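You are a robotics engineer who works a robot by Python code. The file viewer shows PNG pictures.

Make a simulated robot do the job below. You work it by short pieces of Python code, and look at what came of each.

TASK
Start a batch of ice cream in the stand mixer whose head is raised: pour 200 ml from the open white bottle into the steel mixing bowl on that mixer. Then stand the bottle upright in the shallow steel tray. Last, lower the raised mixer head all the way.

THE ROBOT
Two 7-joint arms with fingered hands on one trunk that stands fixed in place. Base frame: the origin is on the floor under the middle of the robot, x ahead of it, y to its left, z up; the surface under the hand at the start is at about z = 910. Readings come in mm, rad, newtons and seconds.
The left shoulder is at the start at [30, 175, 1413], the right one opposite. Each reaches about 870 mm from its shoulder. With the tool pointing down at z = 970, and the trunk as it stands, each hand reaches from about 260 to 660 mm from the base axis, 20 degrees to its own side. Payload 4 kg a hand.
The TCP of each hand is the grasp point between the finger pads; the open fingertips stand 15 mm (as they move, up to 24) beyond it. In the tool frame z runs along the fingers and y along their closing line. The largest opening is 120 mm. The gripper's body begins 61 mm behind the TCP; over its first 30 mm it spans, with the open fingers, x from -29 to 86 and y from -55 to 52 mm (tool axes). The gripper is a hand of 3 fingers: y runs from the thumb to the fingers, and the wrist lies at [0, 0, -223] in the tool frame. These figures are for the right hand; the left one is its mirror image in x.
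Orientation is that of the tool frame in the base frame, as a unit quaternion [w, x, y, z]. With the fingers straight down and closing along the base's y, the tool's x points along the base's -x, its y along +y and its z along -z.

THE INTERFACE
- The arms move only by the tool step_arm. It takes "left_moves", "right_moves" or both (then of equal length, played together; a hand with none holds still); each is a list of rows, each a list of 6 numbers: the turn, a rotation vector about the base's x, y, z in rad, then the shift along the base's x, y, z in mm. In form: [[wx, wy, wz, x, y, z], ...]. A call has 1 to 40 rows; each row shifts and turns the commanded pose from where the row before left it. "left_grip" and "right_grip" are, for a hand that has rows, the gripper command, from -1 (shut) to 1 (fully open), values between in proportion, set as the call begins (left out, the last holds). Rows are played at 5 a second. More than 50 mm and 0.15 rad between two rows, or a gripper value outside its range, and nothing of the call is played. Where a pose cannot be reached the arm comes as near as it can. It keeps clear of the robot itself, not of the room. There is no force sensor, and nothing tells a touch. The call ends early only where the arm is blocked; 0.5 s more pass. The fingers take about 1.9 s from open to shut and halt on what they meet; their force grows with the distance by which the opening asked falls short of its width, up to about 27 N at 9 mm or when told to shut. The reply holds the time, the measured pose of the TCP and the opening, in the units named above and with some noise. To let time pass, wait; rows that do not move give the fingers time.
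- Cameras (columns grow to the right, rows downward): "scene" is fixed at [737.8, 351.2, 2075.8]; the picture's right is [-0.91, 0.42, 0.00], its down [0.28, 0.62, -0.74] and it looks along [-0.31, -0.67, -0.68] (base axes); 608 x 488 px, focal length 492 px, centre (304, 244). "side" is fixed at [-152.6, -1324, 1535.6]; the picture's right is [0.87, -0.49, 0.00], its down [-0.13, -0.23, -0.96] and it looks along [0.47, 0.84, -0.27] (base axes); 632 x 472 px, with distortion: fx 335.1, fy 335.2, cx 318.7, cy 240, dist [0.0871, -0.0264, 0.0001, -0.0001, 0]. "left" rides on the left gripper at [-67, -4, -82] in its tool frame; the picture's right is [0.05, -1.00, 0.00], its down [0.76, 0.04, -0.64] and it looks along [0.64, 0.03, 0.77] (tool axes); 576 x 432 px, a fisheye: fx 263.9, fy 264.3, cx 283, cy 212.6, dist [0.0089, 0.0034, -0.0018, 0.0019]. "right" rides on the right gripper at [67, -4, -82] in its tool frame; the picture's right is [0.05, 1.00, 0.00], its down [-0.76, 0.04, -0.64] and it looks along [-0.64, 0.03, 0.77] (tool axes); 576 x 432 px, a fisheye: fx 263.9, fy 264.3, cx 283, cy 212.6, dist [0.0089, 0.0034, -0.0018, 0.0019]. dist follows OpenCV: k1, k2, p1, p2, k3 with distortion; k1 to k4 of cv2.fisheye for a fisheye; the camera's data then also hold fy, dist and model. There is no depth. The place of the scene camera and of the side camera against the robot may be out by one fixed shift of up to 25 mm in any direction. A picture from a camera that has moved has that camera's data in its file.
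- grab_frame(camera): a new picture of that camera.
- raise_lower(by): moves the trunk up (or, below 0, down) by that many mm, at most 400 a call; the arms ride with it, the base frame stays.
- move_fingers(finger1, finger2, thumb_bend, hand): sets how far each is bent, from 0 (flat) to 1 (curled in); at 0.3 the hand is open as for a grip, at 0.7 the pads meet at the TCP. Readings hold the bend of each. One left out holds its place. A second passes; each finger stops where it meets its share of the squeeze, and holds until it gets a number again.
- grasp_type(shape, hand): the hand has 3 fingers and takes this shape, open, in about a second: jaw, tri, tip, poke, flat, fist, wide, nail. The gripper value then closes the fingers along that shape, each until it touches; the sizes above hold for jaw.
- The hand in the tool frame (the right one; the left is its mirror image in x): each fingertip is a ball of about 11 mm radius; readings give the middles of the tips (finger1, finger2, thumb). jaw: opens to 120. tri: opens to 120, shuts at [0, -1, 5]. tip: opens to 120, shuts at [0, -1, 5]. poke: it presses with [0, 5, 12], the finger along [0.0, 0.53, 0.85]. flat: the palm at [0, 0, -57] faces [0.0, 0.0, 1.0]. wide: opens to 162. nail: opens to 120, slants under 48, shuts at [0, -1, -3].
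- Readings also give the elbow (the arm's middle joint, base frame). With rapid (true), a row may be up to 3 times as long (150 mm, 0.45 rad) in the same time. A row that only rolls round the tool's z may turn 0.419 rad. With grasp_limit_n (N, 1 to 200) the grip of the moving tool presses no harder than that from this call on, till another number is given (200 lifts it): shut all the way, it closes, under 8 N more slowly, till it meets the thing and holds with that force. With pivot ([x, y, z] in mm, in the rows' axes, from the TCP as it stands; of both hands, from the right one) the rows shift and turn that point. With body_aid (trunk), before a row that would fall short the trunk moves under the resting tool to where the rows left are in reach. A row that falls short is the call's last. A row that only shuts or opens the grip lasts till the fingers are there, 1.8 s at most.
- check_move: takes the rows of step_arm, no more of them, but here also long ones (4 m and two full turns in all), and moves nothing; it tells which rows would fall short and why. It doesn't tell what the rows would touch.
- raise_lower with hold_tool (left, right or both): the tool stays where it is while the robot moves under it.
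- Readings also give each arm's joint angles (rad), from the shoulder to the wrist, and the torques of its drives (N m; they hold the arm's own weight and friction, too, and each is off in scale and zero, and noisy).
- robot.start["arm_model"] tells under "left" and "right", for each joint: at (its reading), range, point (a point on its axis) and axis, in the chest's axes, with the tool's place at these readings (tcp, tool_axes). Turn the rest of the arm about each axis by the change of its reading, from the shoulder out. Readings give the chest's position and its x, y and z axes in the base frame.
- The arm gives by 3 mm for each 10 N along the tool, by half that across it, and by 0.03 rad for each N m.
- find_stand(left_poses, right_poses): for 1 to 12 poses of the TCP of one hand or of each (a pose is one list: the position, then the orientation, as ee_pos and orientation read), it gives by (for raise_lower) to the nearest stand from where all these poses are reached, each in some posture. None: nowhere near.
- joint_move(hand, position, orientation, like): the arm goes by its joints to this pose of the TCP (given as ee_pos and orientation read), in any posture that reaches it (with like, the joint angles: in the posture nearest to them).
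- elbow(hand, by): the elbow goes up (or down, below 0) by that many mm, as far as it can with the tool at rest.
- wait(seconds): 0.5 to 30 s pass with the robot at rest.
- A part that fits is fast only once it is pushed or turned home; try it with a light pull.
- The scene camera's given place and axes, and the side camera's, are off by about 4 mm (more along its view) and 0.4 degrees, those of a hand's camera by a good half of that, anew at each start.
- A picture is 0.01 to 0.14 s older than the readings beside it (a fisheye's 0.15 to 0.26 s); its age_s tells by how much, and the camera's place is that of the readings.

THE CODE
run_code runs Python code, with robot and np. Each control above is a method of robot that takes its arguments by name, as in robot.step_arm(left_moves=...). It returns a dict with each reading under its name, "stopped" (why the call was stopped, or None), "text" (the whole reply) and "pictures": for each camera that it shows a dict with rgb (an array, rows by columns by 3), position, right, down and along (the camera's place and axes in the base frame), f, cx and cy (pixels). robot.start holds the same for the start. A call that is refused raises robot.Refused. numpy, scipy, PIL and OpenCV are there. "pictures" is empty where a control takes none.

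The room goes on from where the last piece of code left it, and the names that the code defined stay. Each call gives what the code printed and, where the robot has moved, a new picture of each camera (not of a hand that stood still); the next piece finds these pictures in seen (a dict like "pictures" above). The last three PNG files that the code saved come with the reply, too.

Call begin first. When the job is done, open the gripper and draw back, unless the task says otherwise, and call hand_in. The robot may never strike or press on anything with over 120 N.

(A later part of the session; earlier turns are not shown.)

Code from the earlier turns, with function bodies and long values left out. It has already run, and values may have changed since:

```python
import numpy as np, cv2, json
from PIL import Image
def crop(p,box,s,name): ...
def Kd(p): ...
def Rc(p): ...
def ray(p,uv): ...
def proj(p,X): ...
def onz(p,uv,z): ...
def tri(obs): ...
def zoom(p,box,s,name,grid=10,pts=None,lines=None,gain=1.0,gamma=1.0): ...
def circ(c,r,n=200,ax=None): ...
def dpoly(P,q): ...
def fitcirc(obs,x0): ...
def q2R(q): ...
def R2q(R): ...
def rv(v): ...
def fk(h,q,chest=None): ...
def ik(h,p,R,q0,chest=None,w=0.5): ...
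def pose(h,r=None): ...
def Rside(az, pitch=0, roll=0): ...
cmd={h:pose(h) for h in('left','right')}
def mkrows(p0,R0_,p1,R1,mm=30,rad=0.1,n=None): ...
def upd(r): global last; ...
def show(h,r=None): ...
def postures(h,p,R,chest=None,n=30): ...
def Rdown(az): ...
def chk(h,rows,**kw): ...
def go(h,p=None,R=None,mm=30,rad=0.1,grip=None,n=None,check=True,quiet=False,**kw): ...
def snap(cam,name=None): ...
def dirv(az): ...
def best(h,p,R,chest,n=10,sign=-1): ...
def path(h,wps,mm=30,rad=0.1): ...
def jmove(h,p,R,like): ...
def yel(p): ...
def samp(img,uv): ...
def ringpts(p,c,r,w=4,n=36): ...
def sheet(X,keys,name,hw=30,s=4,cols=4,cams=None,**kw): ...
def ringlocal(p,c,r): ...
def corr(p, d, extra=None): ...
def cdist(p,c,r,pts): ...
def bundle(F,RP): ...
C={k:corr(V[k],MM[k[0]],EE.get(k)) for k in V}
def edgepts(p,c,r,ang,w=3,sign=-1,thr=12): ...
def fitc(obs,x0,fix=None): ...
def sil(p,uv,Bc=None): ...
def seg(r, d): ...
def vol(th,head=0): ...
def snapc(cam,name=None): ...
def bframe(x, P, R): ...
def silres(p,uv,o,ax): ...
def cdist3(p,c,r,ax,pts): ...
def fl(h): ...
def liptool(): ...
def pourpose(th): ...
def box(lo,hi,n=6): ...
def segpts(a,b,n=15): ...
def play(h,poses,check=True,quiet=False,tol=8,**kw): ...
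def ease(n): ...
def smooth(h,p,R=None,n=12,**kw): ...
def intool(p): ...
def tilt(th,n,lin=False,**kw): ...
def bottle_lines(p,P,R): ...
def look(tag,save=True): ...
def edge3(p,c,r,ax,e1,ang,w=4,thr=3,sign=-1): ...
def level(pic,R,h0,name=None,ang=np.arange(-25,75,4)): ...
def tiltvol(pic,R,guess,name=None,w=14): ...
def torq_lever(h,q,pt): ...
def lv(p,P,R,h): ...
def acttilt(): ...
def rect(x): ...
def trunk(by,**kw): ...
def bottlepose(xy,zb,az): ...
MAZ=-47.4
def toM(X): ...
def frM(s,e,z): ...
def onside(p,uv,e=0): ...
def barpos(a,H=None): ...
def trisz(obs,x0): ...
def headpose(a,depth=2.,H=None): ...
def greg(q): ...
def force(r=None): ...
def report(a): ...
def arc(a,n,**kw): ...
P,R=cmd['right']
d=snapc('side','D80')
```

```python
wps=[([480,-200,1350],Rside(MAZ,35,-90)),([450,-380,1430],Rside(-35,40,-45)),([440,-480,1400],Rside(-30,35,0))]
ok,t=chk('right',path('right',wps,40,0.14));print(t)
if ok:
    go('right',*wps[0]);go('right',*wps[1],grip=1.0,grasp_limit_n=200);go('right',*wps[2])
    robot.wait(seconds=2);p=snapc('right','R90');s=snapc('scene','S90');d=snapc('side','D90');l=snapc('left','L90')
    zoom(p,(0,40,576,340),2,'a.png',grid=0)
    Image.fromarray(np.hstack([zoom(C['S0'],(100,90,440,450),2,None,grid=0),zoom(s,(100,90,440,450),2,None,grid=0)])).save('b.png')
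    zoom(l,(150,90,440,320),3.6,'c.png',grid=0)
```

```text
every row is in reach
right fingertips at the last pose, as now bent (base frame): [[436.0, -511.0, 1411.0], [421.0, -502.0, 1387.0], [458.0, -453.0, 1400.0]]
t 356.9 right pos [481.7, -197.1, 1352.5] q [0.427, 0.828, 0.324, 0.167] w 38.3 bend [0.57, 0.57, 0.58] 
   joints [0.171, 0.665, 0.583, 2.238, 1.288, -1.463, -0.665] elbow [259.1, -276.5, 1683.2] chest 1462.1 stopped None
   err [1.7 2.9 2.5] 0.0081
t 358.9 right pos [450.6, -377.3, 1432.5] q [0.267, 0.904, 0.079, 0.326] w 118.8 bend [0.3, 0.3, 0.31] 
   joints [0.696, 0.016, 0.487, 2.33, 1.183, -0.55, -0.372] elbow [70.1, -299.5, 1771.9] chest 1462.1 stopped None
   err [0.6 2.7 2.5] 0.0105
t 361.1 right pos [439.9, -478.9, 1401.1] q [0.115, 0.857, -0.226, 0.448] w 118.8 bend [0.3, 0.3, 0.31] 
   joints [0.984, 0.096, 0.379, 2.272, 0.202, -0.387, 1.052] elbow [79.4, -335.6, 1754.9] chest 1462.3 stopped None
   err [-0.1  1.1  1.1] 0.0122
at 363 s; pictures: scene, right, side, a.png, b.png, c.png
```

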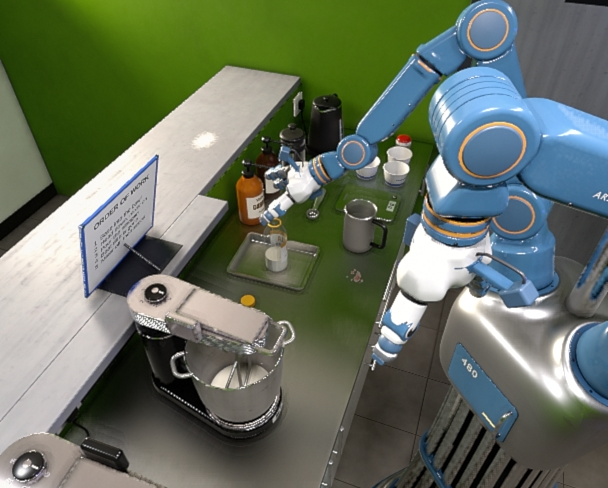

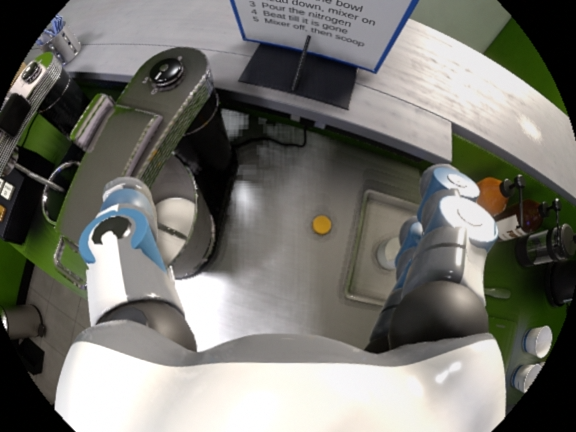

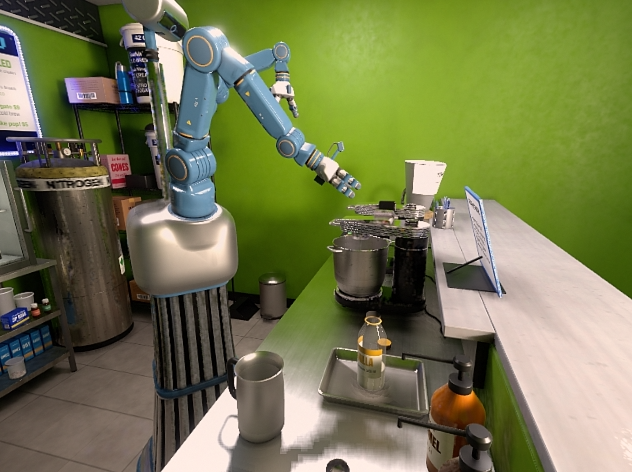

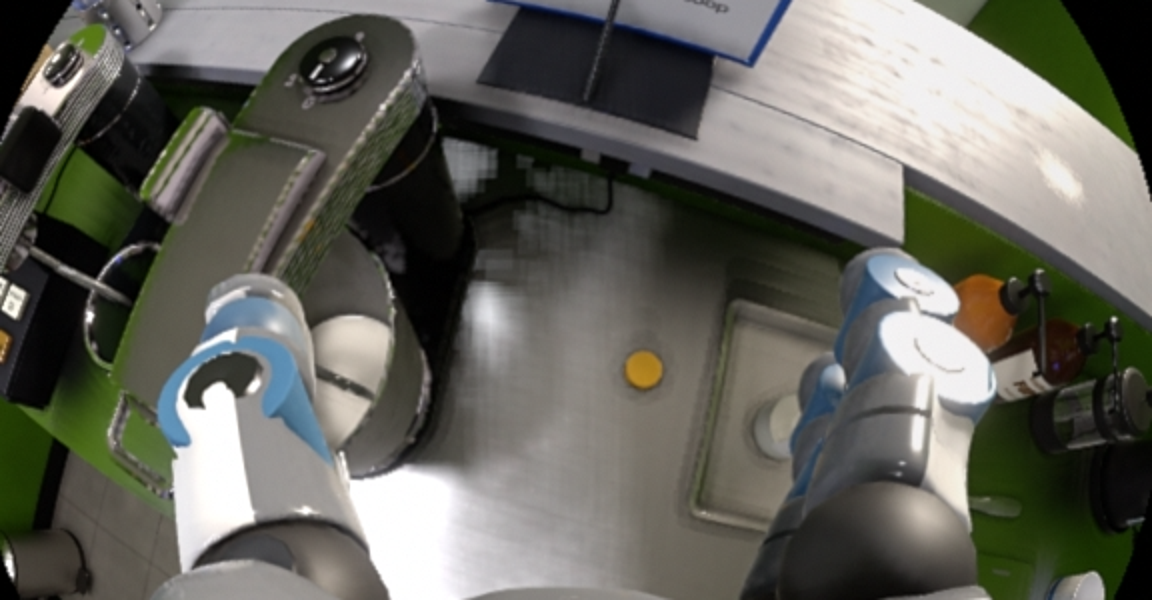

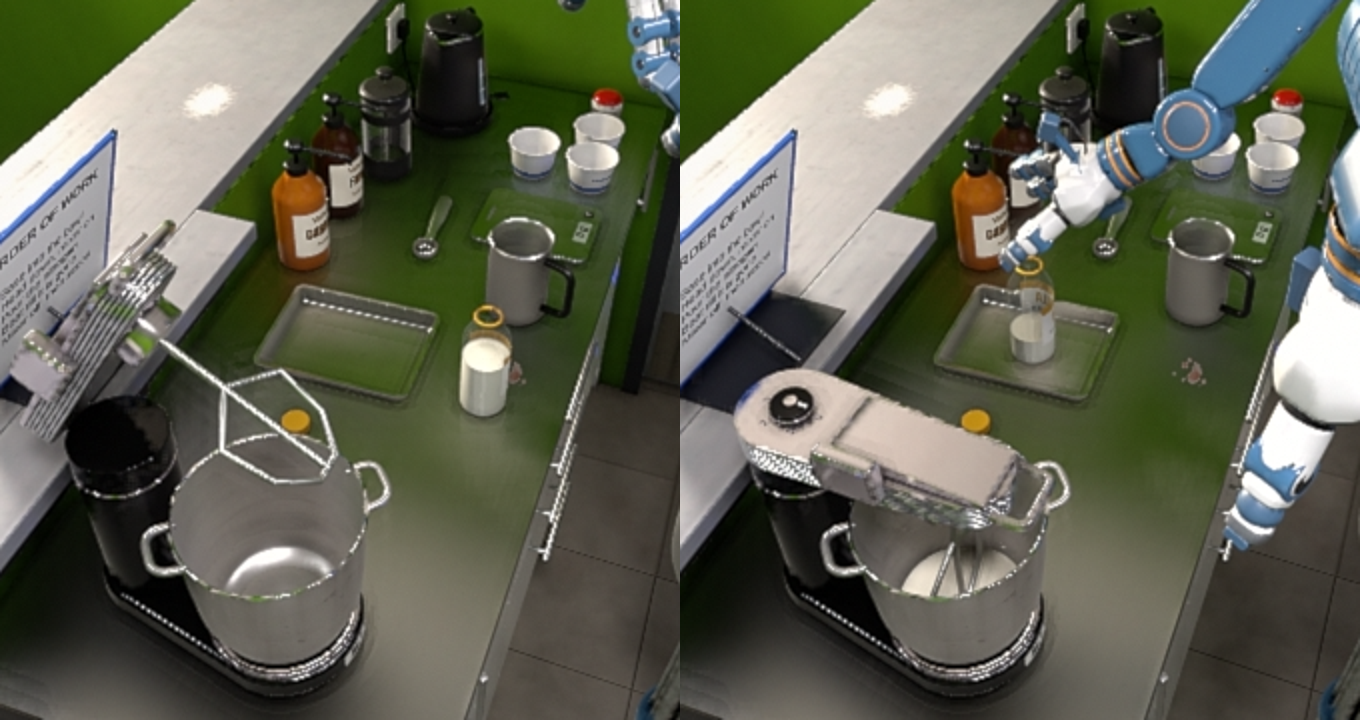

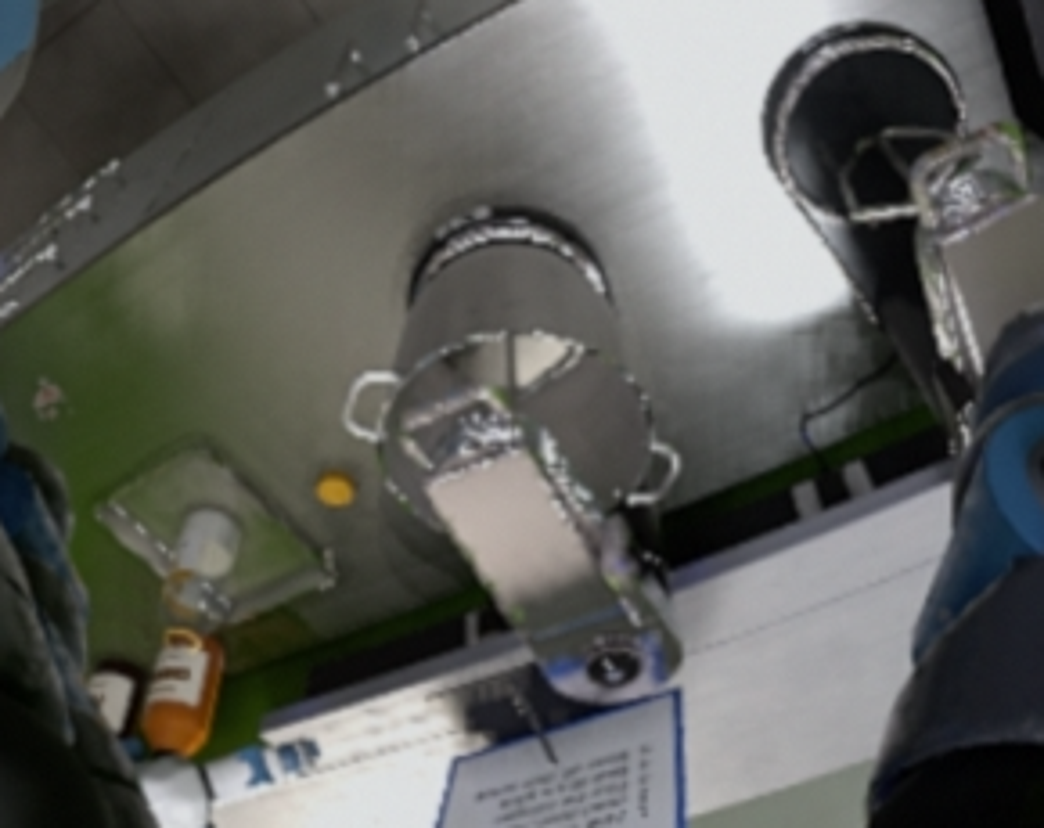

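Request:
hand_in()

```text
Handed in.
```

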